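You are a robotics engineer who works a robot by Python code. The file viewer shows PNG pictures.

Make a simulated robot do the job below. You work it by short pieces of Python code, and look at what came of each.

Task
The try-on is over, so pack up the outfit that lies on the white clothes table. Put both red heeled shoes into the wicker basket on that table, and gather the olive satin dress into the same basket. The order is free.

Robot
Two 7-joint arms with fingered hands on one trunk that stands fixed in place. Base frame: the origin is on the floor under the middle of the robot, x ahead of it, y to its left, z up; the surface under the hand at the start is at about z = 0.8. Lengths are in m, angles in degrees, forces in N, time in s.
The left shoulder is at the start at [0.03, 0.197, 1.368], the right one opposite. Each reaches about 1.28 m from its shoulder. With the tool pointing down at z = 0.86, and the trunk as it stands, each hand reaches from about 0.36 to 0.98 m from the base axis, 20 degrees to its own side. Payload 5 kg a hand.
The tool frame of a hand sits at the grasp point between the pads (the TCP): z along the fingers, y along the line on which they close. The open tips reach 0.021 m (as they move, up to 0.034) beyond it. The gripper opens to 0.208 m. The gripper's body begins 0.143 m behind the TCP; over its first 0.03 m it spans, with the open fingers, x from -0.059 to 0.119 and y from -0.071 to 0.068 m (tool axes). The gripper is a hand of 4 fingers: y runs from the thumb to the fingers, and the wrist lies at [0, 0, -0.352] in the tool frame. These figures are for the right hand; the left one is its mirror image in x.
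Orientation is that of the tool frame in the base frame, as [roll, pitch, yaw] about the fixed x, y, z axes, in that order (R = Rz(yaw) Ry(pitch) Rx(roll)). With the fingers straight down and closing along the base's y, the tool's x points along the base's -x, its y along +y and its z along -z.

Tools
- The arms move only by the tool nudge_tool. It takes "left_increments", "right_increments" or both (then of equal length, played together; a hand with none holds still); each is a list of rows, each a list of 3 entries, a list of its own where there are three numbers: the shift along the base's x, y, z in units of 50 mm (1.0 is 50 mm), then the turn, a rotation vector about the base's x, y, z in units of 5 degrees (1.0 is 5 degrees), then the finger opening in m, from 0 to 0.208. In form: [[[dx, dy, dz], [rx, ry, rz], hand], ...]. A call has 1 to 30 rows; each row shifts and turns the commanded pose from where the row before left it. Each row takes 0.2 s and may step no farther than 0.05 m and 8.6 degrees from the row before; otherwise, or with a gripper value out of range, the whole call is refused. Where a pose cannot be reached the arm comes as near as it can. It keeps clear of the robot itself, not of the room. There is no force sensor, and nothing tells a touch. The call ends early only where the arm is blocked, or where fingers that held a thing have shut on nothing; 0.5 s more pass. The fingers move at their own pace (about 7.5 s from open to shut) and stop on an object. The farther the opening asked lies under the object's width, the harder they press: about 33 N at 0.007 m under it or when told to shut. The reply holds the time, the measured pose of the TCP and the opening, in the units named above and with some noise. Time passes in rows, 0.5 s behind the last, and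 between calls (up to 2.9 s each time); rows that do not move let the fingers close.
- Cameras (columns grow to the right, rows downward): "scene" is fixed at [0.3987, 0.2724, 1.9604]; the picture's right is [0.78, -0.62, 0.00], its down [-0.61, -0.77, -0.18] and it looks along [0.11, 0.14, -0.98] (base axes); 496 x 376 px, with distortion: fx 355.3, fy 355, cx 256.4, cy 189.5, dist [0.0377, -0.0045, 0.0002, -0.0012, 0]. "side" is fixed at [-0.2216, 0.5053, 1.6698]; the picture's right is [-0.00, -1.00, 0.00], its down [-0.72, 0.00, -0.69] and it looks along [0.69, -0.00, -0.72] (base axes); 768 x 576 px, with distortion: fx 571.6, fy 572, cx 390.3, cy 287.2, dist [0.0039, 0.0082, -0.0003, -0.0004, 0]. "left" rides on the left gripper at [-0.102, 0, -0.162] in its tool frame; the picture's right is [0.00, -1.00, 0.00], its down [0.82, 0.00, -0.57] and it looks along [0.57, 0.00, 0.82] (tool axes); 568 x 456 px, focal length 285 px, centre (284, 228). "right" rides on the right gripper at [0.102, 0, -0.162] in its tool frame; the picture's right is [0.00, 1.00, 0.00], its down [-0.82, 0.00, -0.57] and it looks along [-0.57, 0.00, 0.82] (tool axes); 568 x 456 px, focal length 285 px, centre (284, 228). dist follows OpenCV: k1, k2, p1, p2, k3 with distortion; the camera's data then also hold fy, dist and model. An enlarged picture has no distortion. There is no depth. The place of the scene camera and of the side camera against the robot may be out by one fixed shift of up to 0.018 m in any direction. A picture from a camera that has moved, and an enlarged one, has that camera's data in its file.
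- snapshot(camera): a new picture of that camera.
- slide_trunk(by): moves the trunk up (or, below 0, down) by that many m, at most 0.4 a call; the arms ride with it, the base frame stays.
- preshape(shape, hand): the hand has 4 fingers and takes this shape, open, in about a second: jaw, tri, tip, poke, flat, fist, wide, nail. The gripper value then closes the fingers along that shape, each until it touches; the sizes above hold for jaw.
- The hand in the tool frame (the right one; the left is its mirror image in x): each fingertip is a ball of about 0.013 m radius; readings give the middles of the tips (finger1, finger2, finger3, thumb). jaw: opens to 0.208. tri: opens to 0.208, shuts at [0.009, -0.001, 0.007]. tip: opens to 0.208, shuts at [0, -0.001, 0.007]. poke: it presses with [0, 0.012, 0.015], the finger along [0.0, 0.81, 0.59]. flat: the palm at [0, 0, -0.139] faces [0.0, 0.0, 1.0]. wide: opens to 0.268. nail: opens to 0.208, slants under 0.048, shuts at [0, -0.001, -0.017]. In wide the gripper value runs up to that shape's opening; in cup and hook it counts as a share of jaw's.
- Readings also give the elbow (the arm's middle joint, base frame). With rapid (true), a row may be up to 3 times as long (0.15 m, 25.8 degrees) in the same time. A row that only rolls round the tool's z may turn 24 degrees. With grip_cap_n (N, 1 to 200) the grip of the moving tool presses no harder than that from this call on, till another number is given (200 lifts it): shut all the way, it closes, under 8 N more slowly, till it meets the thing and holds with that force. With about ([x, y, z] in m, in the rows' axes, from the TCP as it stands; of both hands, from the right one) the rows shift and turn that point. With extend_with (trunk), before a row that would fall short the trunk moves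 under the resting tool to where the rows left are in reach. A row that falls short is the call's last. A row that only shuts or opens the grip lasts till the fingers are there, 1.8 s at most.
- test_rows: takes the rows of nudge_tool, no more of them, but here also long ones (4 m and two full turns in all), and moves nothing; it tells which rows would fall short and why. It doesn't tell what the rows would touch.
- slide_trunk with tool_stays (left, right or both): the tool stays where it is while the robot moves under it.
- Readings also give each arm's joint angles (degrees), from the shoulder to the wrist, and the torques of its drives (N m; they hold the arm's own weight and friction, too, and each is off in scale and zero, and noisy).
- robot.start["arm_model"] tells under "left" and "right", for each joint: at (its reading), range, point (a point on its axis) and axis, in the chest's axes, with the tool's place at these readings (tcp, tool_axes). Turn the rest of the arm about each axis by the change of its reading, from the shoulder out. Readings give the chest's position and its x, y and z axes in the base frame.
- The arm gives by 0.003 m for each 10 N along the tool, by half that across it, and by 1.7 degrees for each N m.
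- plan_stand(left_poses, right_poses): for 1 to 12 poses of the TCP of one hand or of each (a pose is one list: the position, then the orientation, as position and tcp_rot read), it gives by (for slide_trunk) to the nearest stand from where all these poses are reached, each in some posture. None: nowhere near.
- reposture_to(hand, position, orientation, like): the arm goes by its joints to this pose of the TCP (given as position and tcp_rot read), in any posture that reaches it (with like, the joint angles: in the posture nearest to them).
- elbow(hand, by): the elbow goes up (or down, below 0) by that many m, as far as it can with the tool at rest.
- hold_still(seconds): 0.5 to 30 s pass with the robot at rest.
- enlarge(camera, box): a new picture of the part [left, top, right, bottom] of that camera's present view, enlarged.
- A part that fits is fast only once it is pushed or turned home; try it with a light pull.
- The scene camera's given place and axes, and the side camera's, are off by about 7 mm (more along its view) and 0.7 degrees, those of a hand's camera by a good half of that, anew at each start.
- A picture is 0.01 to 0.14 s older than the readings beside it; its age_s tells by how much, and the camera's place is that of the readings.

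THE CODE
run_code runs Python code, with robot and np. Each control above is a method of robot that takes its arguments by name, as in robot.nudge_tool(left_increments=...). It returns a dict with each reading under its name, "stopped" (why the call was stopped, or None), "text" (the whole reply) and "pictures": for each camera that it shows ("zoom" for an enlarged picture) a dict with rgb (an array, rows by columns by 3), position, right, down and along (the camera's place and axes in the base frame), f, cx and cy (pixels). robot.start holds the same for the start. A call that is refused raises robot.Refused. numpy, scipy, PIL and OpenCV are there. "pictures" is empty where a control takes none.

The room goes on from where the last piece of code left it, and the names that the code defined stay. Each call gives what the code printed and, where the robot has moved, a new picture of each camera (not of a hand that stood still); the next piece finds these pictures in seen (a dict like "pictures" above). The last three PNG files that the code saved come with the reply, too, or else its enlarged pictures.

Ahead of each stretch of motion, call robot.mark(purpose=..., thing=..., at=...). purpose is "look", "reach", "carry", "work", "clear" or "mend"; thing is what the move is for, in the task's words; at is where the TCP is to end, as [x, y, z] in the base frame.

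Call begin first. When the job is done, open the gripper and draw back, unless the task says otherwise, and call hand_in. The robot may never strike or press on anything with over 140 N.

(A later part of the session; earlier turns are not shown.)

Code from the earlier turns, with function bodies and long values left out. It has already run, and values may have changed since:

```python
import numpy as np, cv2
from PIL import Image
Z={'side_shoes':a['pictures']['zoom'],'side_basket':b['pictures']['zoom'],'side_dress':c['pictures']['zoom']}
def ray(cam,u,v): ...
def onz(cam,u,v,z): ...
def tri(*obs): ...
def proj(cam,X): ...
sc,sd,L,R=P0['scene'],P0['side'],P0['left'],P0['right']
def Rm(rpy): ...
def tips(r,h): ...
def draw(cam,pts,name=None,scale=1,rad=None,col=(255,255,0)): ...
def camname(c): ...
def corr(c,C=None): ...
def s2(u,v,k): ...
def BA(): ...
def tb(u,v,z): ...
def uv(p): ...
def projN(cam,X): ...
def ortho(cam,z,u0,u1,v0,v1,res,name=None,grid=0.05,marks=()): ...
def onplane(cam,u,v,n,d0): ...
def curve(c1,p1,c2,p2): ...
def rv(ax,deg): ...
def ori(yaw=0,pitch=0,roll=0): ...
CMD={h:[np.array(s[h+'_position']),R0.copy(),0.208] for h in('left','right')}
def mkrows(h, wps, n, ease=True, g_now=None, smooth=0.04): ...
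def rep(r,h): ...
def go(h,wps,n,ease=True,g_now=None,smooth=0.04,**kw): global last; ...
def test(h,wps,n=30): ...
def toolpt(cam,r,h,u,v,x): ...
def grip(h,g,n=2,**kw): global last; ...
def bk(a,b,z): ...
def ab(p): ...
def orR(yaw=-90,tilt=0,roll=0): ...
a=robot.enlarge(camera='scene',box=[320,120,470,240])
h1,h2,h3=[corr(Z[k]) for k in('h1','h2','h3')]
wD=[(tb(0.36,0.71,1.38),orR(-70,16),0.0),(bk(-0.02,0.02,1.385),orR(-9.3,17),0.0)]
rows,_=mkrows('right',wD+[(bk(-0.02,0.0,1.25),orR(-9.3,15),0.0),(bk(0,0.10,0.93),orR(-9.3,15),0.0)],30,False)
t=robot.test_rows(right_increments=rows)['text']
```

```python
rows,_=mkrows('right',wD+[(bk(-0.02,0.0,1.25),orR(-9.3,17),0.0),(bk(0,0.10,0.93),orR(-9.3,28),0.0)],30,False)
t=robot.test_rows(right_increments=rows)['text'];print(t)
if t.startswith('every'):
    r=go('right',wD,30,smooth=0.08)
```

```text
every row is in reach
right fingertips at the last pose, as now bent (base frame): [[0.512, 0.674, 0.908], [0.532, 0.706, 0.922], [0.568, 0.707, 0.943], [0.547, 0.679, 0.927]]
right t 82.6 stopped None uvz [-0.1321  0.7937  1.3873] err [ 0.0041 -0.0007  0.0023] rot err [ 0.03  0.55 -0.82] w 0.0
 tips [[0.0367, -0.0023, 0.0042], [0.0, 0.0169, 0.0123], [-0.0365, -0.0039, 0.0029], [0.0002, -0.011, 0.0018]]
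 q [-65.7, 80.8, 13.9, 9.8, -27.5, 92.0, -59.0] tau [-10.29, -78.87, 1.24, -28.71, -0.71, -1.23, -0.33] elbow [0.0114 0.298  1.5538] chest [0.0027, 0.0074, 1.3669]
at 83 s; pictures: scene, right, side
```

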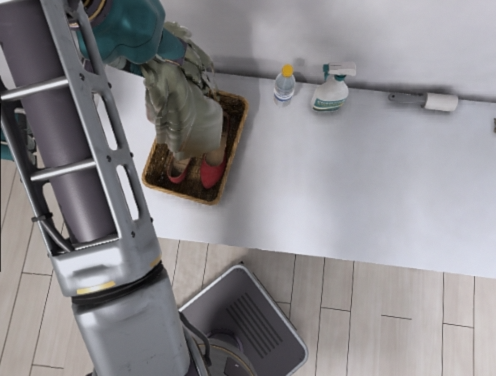

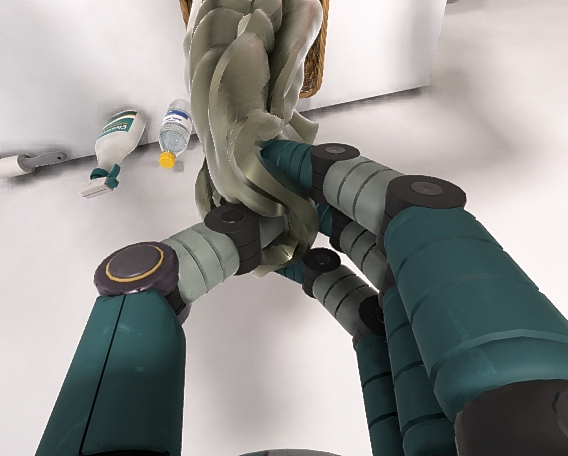

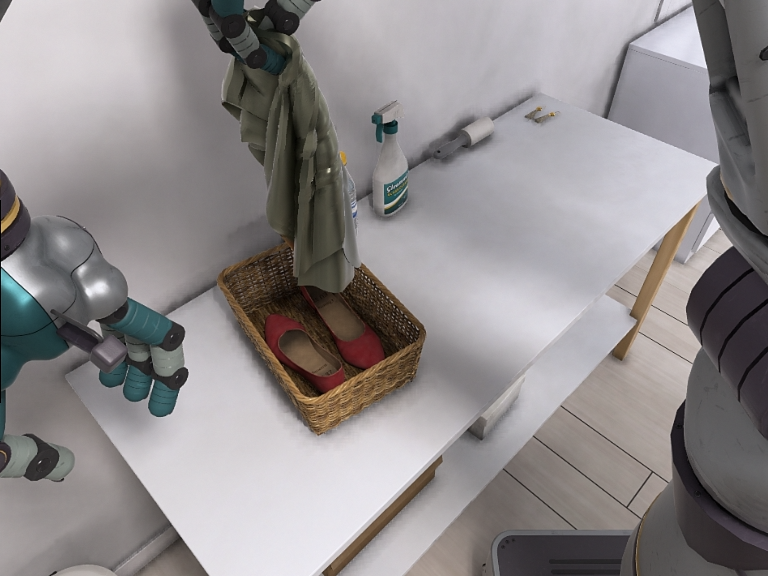

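```python
def zooms(side=[190,0,450,440],scene=[120,20,270,220]):
    a=robot.enlarge(camera='side',box=side)['pictures']['zoom'];b=robot.enlarge(camera='scene',box=scene)['pictures']['zoom']
    return corr(a),corr(b)
h1,h3=zooms([200,60,440,330])
a=robot.snapshot(camera='left');l=a['pictures']['left'];l['name']='left';l=corr(l)
Image.fromarray(h1['rgb']).save('o1.png');Image.fromarray(cv2.resize(h3['rgb'],None,fx=2,fy=2,interpolation=cv2.INTER_CUBIC)).save('o2.png');Image.fromarray(l['rgb']).save('o3.png')
```

```text
at 88 s; pictures: o1.png, o2.png, o3.png
```

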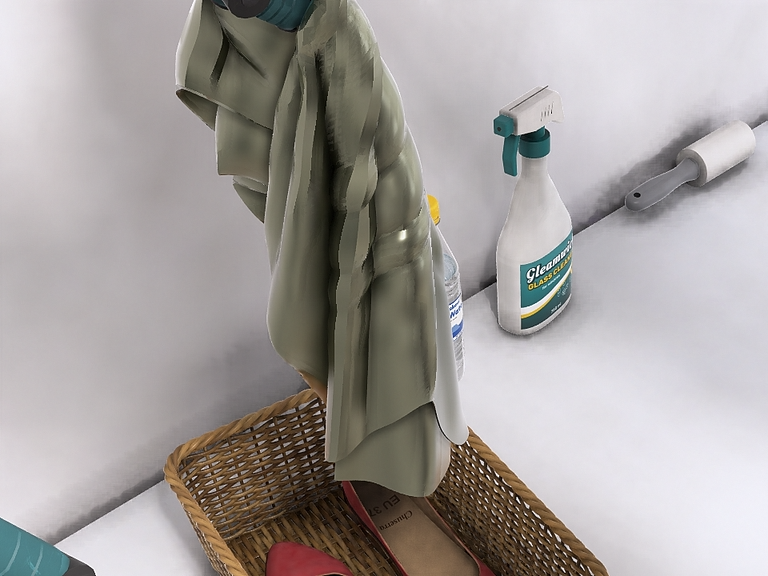

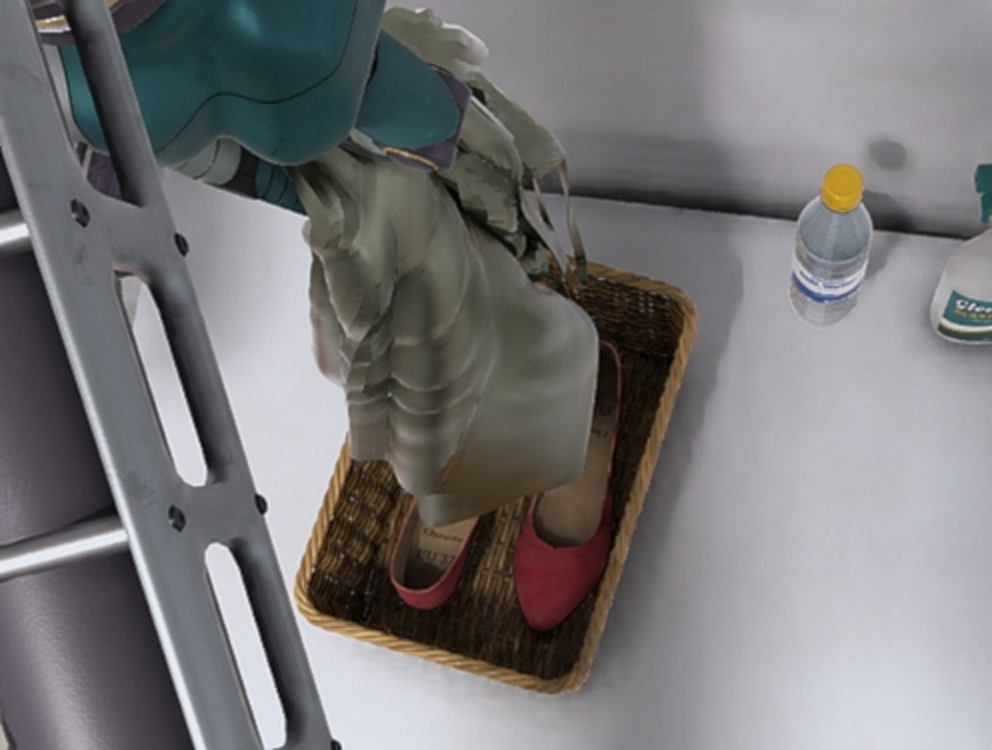

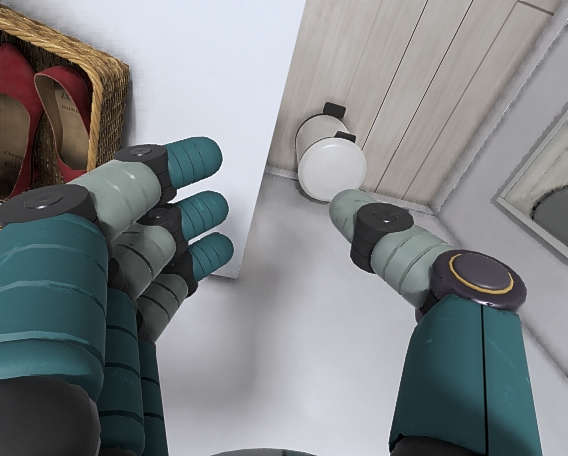

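```python
for nm,p,q in [('notch',(433,401),(422,494)),('back hem',(428,494),(432,526)),('hem left',(330,462),(352,458)),('hem right',(464,443),(580,475)),('left bulge',(275,350),(322,375))]:
    X,e=tri((h1,*p),(h3,*s2(*q,2)));print(nm,ab(X),e)
for q,zs in [((585,285),(0.98,1.02,1.06)),((563,160),(1.13,1.17,1.2)),((598,335),(1.0,1.1,1.15))]:
    print(q,[ab(onz(h3,*s2(*q,2),z)) for z in zs])
```

```text
notch [ 0.009  -0.0929  1.1214] [0.0016, 0.0016]
back hem [-0.0022 -0.0961  1.0393] [0.0003, 0.0003]
hem left [-0.0594 -0.0716  1.0841] [0.0022, 0.0022]
hem right [ 0.0783 -0.0161  0.9817] [0.0001, 0.0001]
left bulge [-0.0684 -0.0404  1.165 ] [0.0047, 0.0047]
(585, 285) [array([0.0364, 0.1337, 0.98  ]), array([0.0454, 0.1178, 1.02  ]), array([0.0545, 0.1019, 1.06  ])]
(563, 160) [array([0.0297, 0.1562, 1.13  ]), array([0.0407, 0.1365, 1.17  ]), array([0.0489, 0.1217, 1.2   ])]
(598, 335) [array([0.0624, 0.0896, 1.    ]), array([0.0829, 0.0536, 1.1   ]), array([0.0931, 0.0357, 1.15  ])]
at 88 s; pictures: none, as the robot has not moved
```

```python
r=go('right',[(bk(-0.024,-0.015,1.335),orR(-9.3,17),0.0),(bk(-0.024,-0.022,1.23),orR(-9.3,17),0.0)],16)
```

```text
right t 95.5 stopped None uvz [-0.1409  0.7488  1.2311] err [ 0.006  -0.0048  0.0011] rot err [ 0.03  0.55 -0.82] w 0.0
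 tips [[0.0367, -0.0023, 0.0042], [0.0, 0.0169, 0.0123], [-0.0365, -0.005, 0.0044], [0.0002, -0.011, 0.0018]]
 q [-59.1, 66.6, 16.6, 60.4, -33.8, 60.8, -42.0] tau [-9.34, -72.71, 10.57, -30.54, -0.97, -1.17, -0.5] elbow [0.091  0.2676 1.6483] chest [0.0027, 0.0074, 1.3672]
at 96 s; pictures: scene, right, side
```

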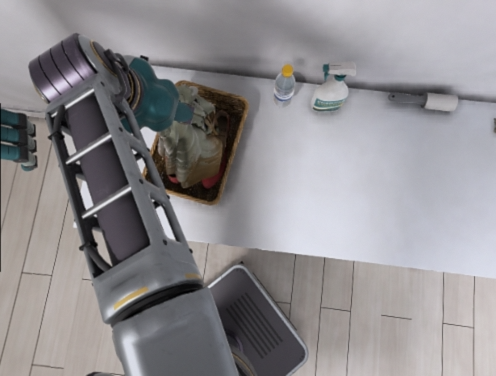

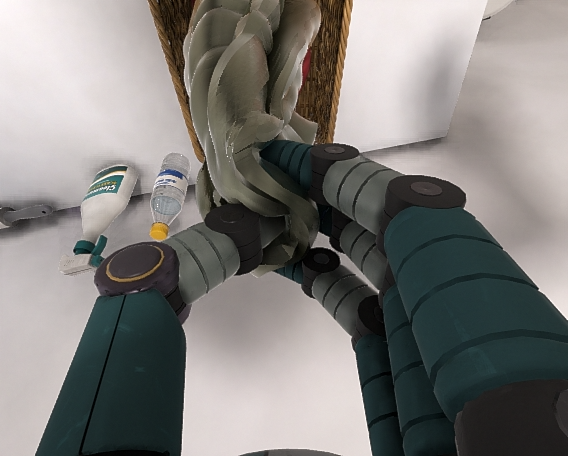

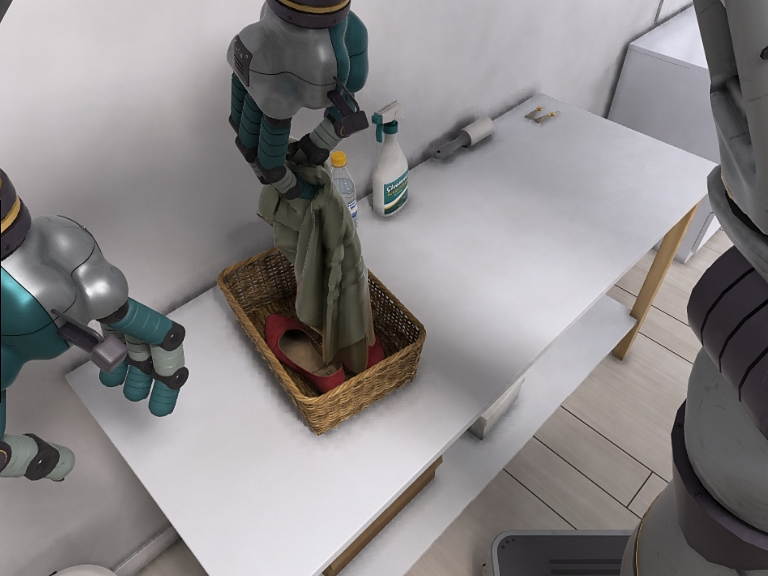

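```python
r=go('right',[(bk(-0.02,-0.005,1.10),orR(-9.3,18),0.0)],13)
```

```text
right t 103.0 stopped None uvz [-0.1339  0.7634  1.0999] err [ 0.0063 -0.0063 -0.0001] rot err [-0.07  0.49 -1.08] w 0.0
 tips [[0.0371, -0.0052, 0.0041], [-0.0004, 0.0188, 0.0125], [-0.0375, -0.0043, 0.0036], [0.0002, -0.011, 0.0018]]
 q [-58.2, 73.1, 13.2, 64.7, -36.7, 48.9, -38.6] tau [-10.37, -74.76, 9.9, -29.43, -1.07, -1.04, -0.51] elbow [0.0855 0.2961 1.6008] chest [0.0028, 0.0075, 1.3672]
at 103 s; pictures: scene, right, side
```

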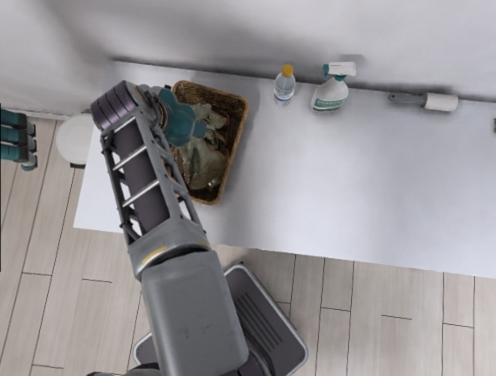

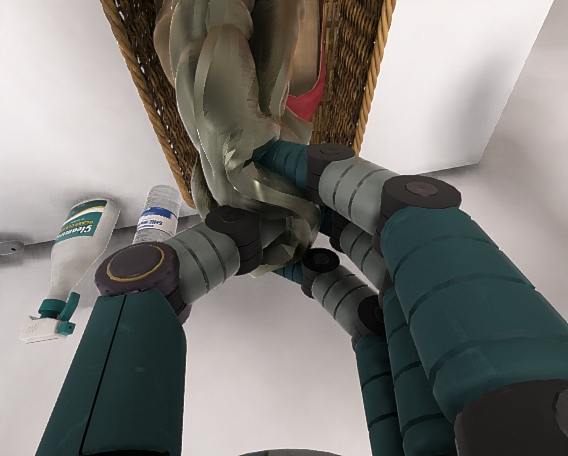

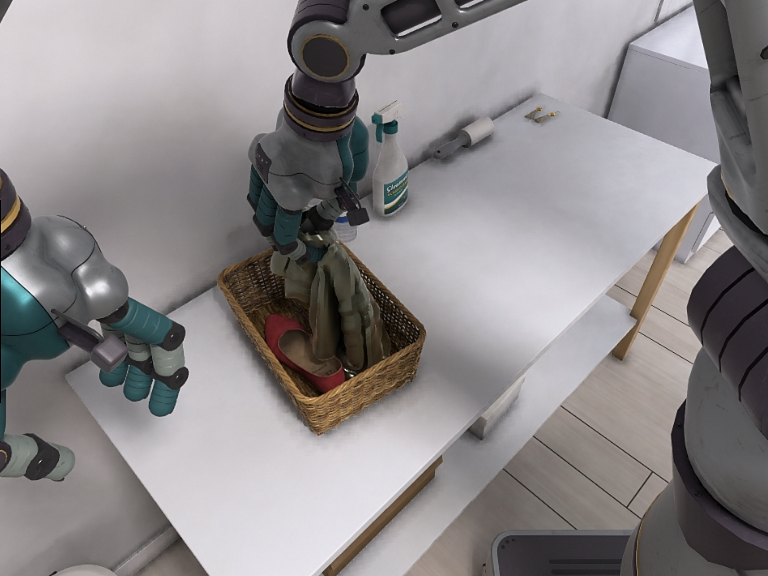

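```python
r=go('right',[(bk(-0.02,0.025,1.01),orR(-9.3,20),0.0),(bk(-0.02,0.045,0.965),orR(-9.3,22),0.0)],13)
```

```text
right t 106.6 stopped None uvz [-0.127   0.8139  0.9664] err [ 0.0052 -0.0052  0.0014] rot err [-0.08  0.64 -0.94] w 0.0
 tips [[0.0372, -0.007, 0.0031], [-0.0004, 0.0188, 0.0125], [-0.0375, -0.0043, 0.0036], [0.0003, -0.0105, 0.0026]]
 q [-57.8, 85.5, 9.1, 57.6, -40.1, 39.0, -37.1] tau [-10.65, -79.45, 8.12, -28.4, -1.17, -1.14, -0.41] elbow [0.0639 0.3316 1.5053] chest [0.0029, 0.0076, 1.3672]
at 107 s; pictures: scene, right, side
```

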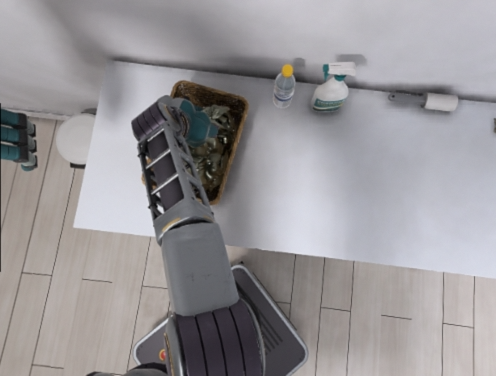

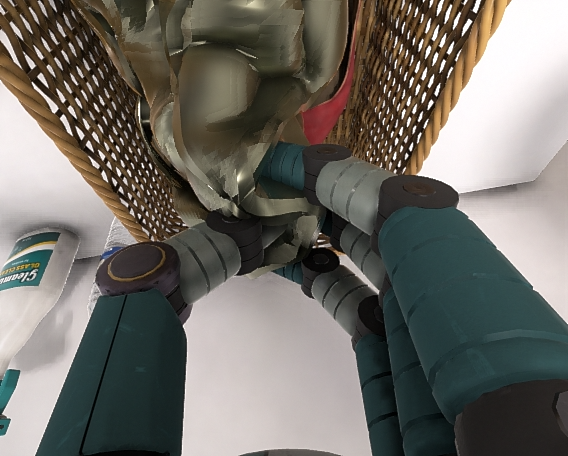

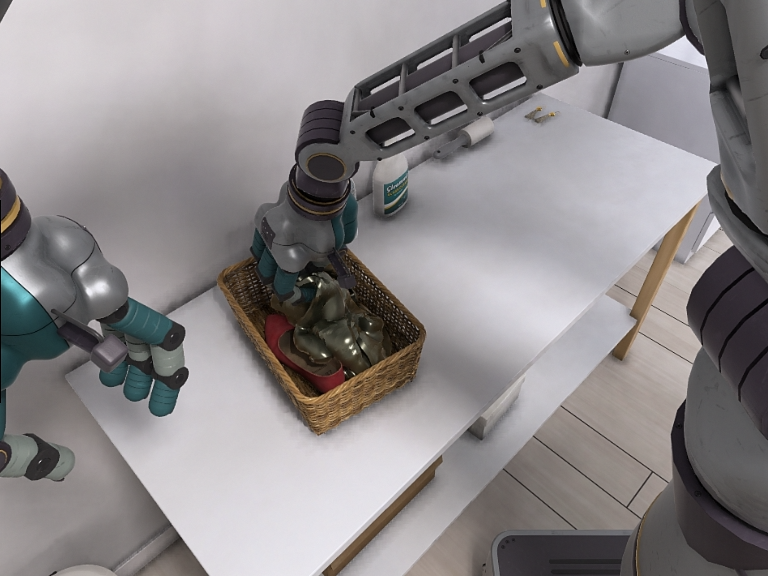

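```python
r=go('right',[(bk(-0.02,0.068,0.918),orR(-9.3,22),0.0)],7)
robot.mark(purpose='clear',thing='olive satin dress',at=list(map(float,tb(0.3,0.6,1.2))))
r=grip('right',0.07,2)
```

```text
right t 108.8 stopped None uvz [-0.1235  0.8368  0.9187] err [ 0.005  -0.0049  0.0007] rot err [-0.18  0.66 -0.94] w 0.0
 tips [[0.0372, -0.0068, 0.0023], [-0.0004, 0.0188, 0.0125], [-0.0375, -0.0043, 0.0036], [0.0003, -0.0105, 0.0026]]
 q [-56.8, 92.4, 9.7, 49.0, -39.8, 40.0, -40.1] tau [-11.0, -79.77, 6.97, -27.7, -1.06, -1.15, -0.36] elbow [0.0604 0.3451 1.4471] chest [0.0029, 0.0076, 1.3673]
right t 110.6 stopped None uvz [-0.1233  0.8366  0.9184] err [ 0.0051 -0.0051  0.0004] rot err [-0.08  0.64 -0.94] w 0.0733
 tips [[0.037, 0.0468, 0.0081], [-0.0002, 0.0486, 0.0078], [-0.0374, 0.0471, 0.0089], [-0.0002, -0.0539, 0.0055]]
 q [-56.8, 92.4, 9.6, 49.2, -39.8, 39.8, -39.9] tau [-11.14, -79.85, 7.31, -27.69, -0.98, -1.28, -0.42] elbow [0.0604 0.3451 1.4471] chest [0.0029, 0.0077, 1.3672]
at 111 s; pictures: scene, right, side
```

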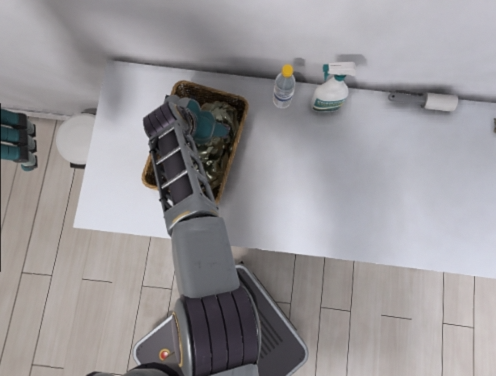

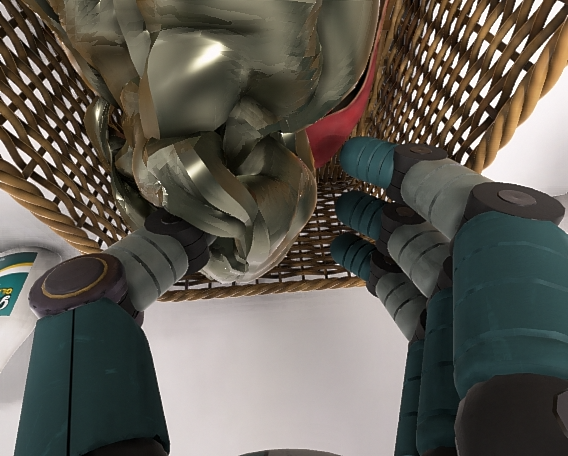

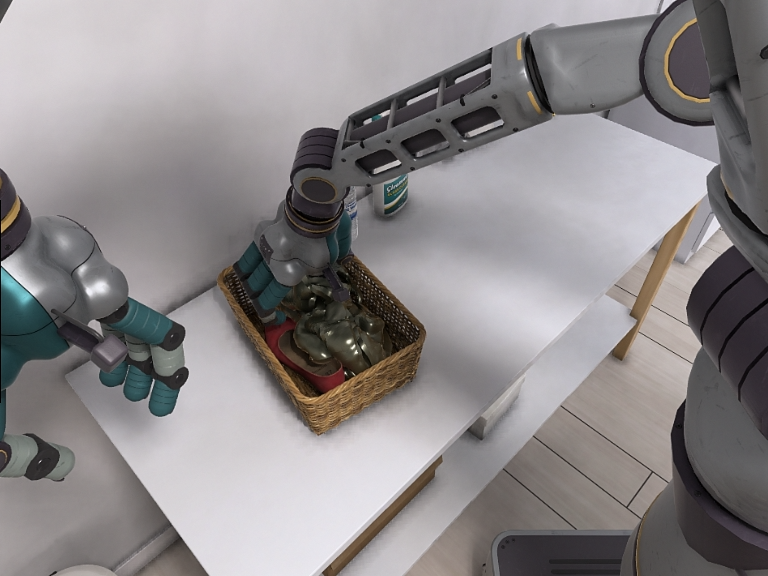

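```python
r=go('right',[(bk(-0.005,0.055,0.955),orR(-9.3,22),0.085),(bk(0.01,0.025,1.04),orR(-9.3,22),0.12)],10)
```

```text
right t 113.4 stopped None uvz [-0.1005  0.7878  1.0412] err [ 0.0053 -0.0067  0.0012] rot err [-0.16  0.75 -1.  ] w 0.1186
 tips [[0.0372, 0.0733, 0.0082], [0.0, 0.0723, 0.0083], [-0.0378, 0.072, 0.009], [0.0001, -0.0748, 0.006]]
 q [-56.6, 75.6, 9.8, 67.9, -40.8, 39.1, -35.9] tau [-10.94, -73.69, 10.33, -28.16, -0.75, -1.09, -0.39] elbow [0.0952 0.3079 1.5775] chest [0.0017, 0.0061, 1.3675]
at 113 s; pictures: scene, right, side
```

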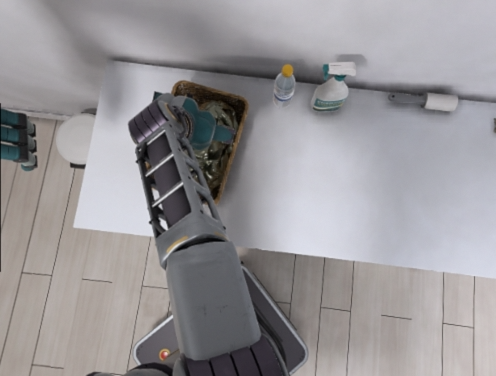

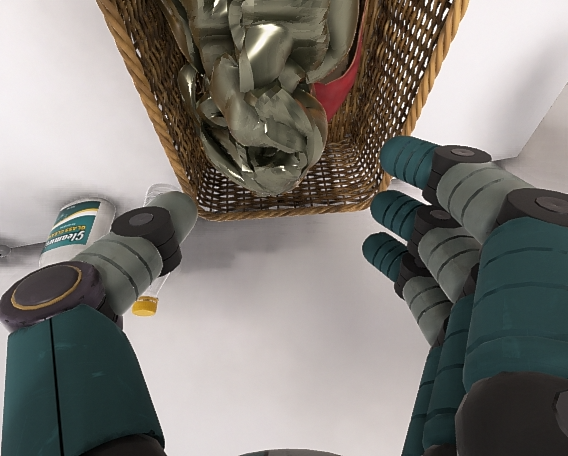

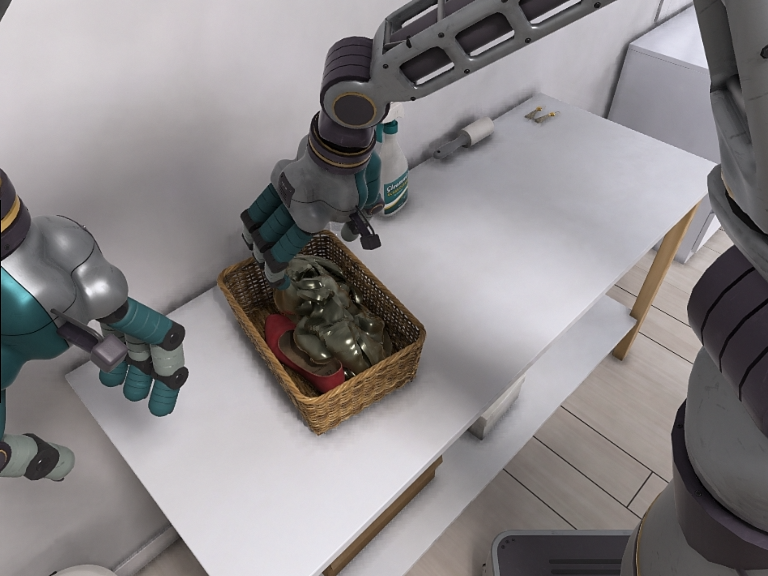

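```python
h1=corr(robot.enlarge(camera='side',box=[210,220,440,440])['pictures']['zoom'])
a=robot.enlarge(camera='right',box=[110,0,450,240])['pictures']['zoom'];a['name']='right';h2=corr(a)
h3=corr(robot.enlarge(camera='scene',box=[130,70,260,215])['pictures']['zoom'])
```

```text
at 113 s; pictures: 086_zoom.png, 087_zoom.png, 088_zoom.png
```

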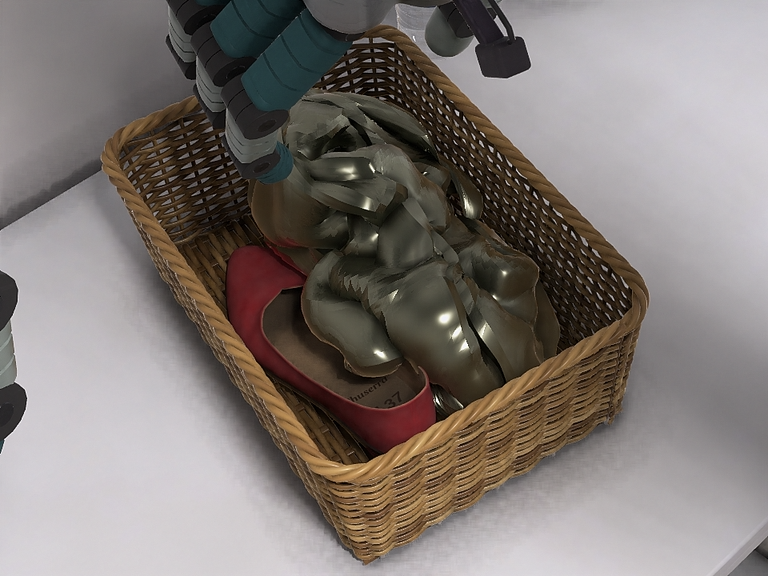

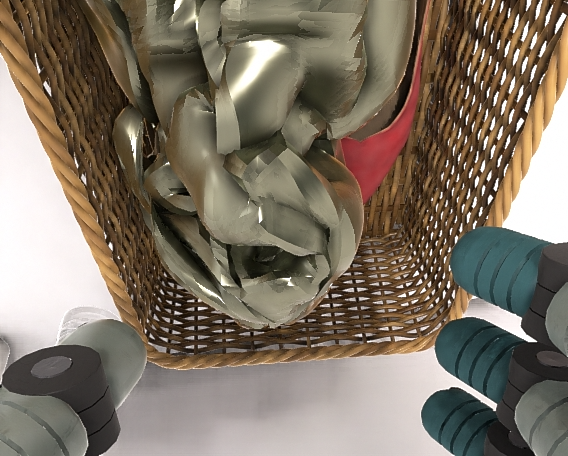

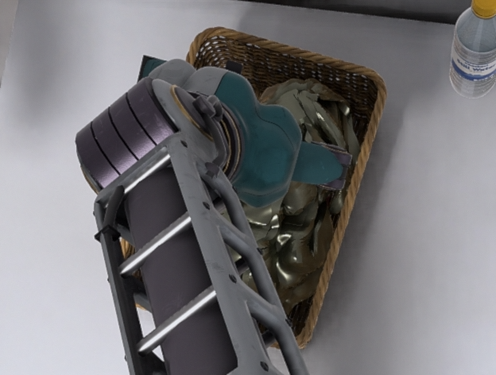

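```python
for nm,o in [('far top',[(h1,318,92),(h2,268,326),(h3,298,80)]),('hole',[(h1,338,140),(h2,265,258)]),('ridge',[(h1,392,148),(h2,215,235)]),('mid',[(h1,425,215),(h2,212,130)]),('fold',[(h1,375,218),(h2,285,150)])]:
    X,e=tri(*o);print(nm,ab(X),e)
```

```text
far top [0.0257 0.1239 0.9378] [0.0096, 0.0023, 0.0101]
hole [0.0227 0.0706 0.928 ] [0.002, 0.002]
ridge [0.0514 0.0487 0.9248] [0.0014, 0.0014]
mid [0.0465 0.001  0.899 ] [0.0014, 0.0014]
fold [0.0088 0.0023 0.9195] [0.0015, 0.0015]
at 113 s; pictures: none, as the robot has not moved
```

```python
robot.mark(purpose='clear',thing='olive satin dress',at=list(map(float,tb(0.25,0.58,1.2))))
r=go('right',[(tb(-0.05,0.74,1.13),orR(-12,18),0.15),(tb(0.25,0.58,1.2),orR(-30,5),0.2)],16,smooth=0.08)
a=robot.enlarge(camera='side',box=[210,220,440,440])['pictures']['zoom'];h1=corr(a)
a=robot.enlarge(camera='scene',box=[130,70,260,215])['pictures']['zoom'];h3=corr(a)
n=robot.snapshot(camera='side')['pictures']['side']
Image.fromarray(cv2.addWeighted(n['rgb'],0.5,sd['rgb'],0.5,0)).save('o3.png')
Image.fromarray(h1['rgb']).save('o1.png');Image.fromarray(cv2.resize(h3['rgb'],None,fx=2,fy=2,interpolation=cv2.INTER_CUBIC)).save('o2.png')
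```

```text
right t 117.2 stopped None uvz [0.2546 0.5749 1.1994] err [ 0.0046 -0.0051 -0.0006] rot err [ 0.16  0.13 -0.99] w 0.2004
 tips [[0.0369, 0.113, 0.0092], [-0.0001, 0.1129, 0.0097], [-0.0374, 0.1138, 0.0089], [0.0, -0.1168, 0.0061]]
 q [-31.1, 42.4, 11.7, 94.6, -28.0, 55.1, -45.9] tau [-14.88, -54.2, 12.56, -26.85, -0.11, -0.45, -0.35] elbow [0.3224 0.1428 1.7408] chest [0.0033, 0.0041, 1.3679]
at 117 s; pictures: scene, right, side, o3.png, o1.png, o2.png
```

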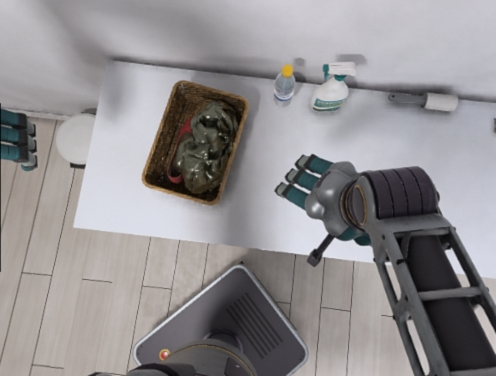

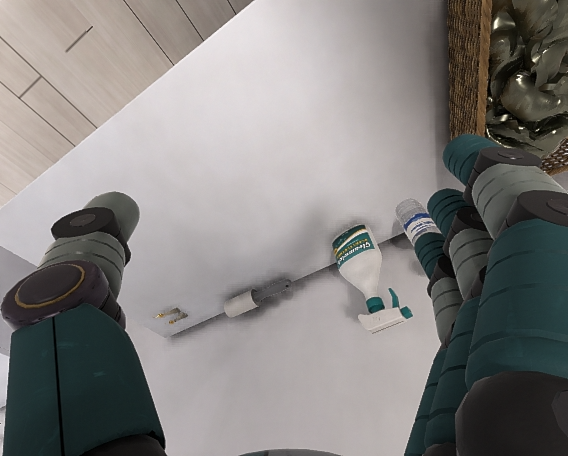

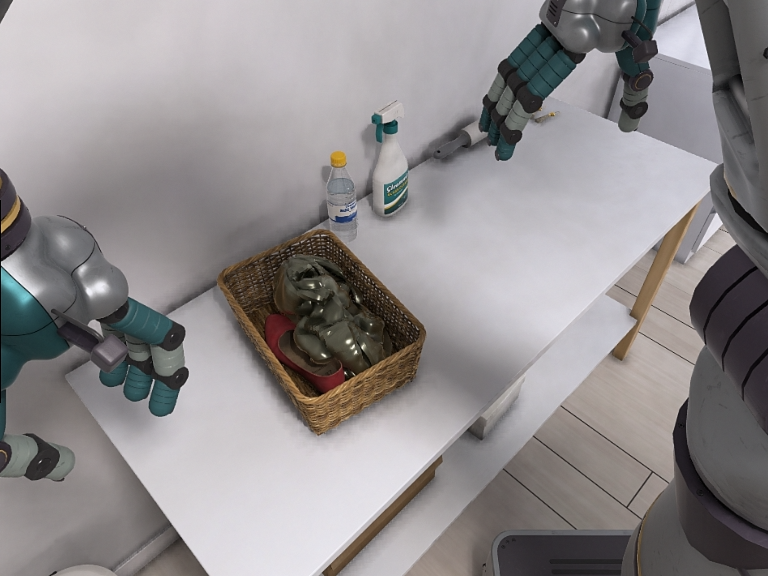

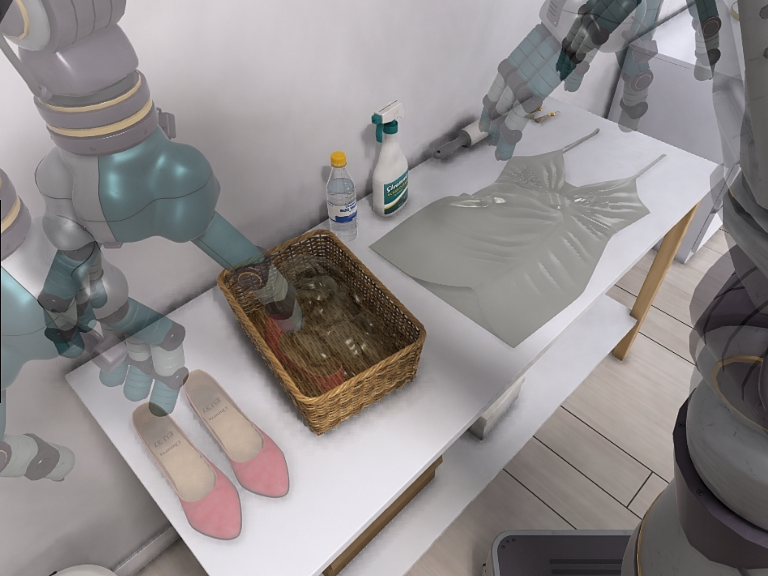

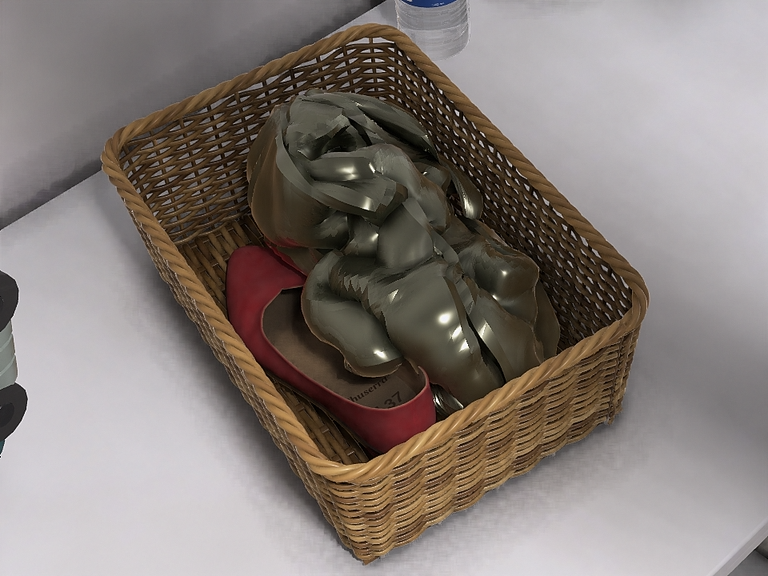

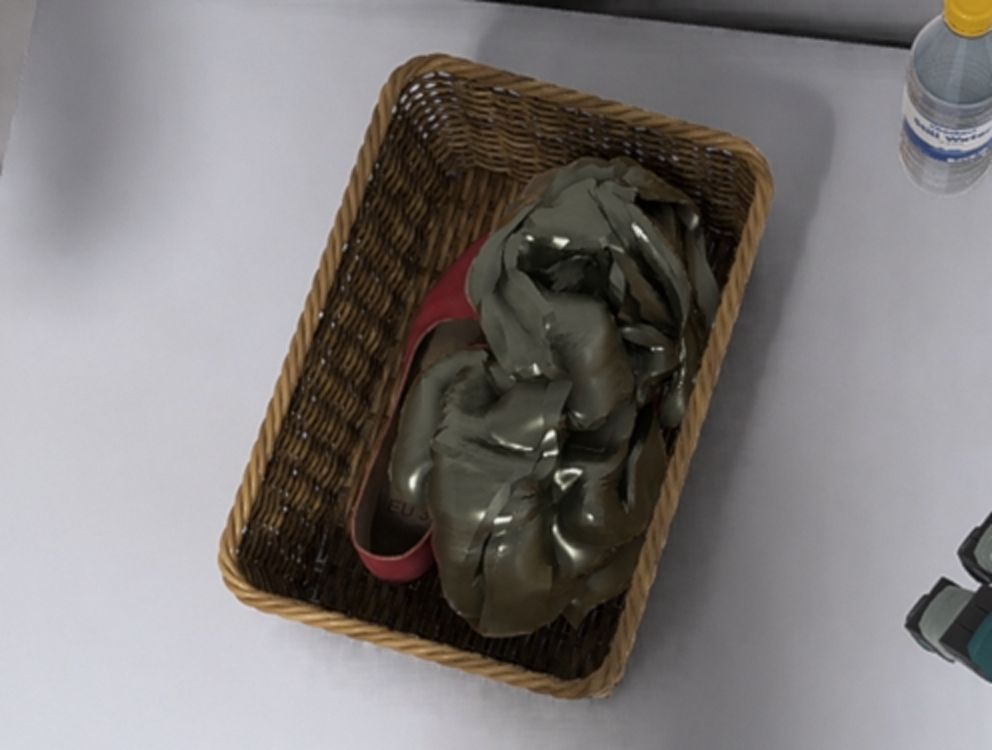

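Request:
hand_in()

```text
Handed in.
```

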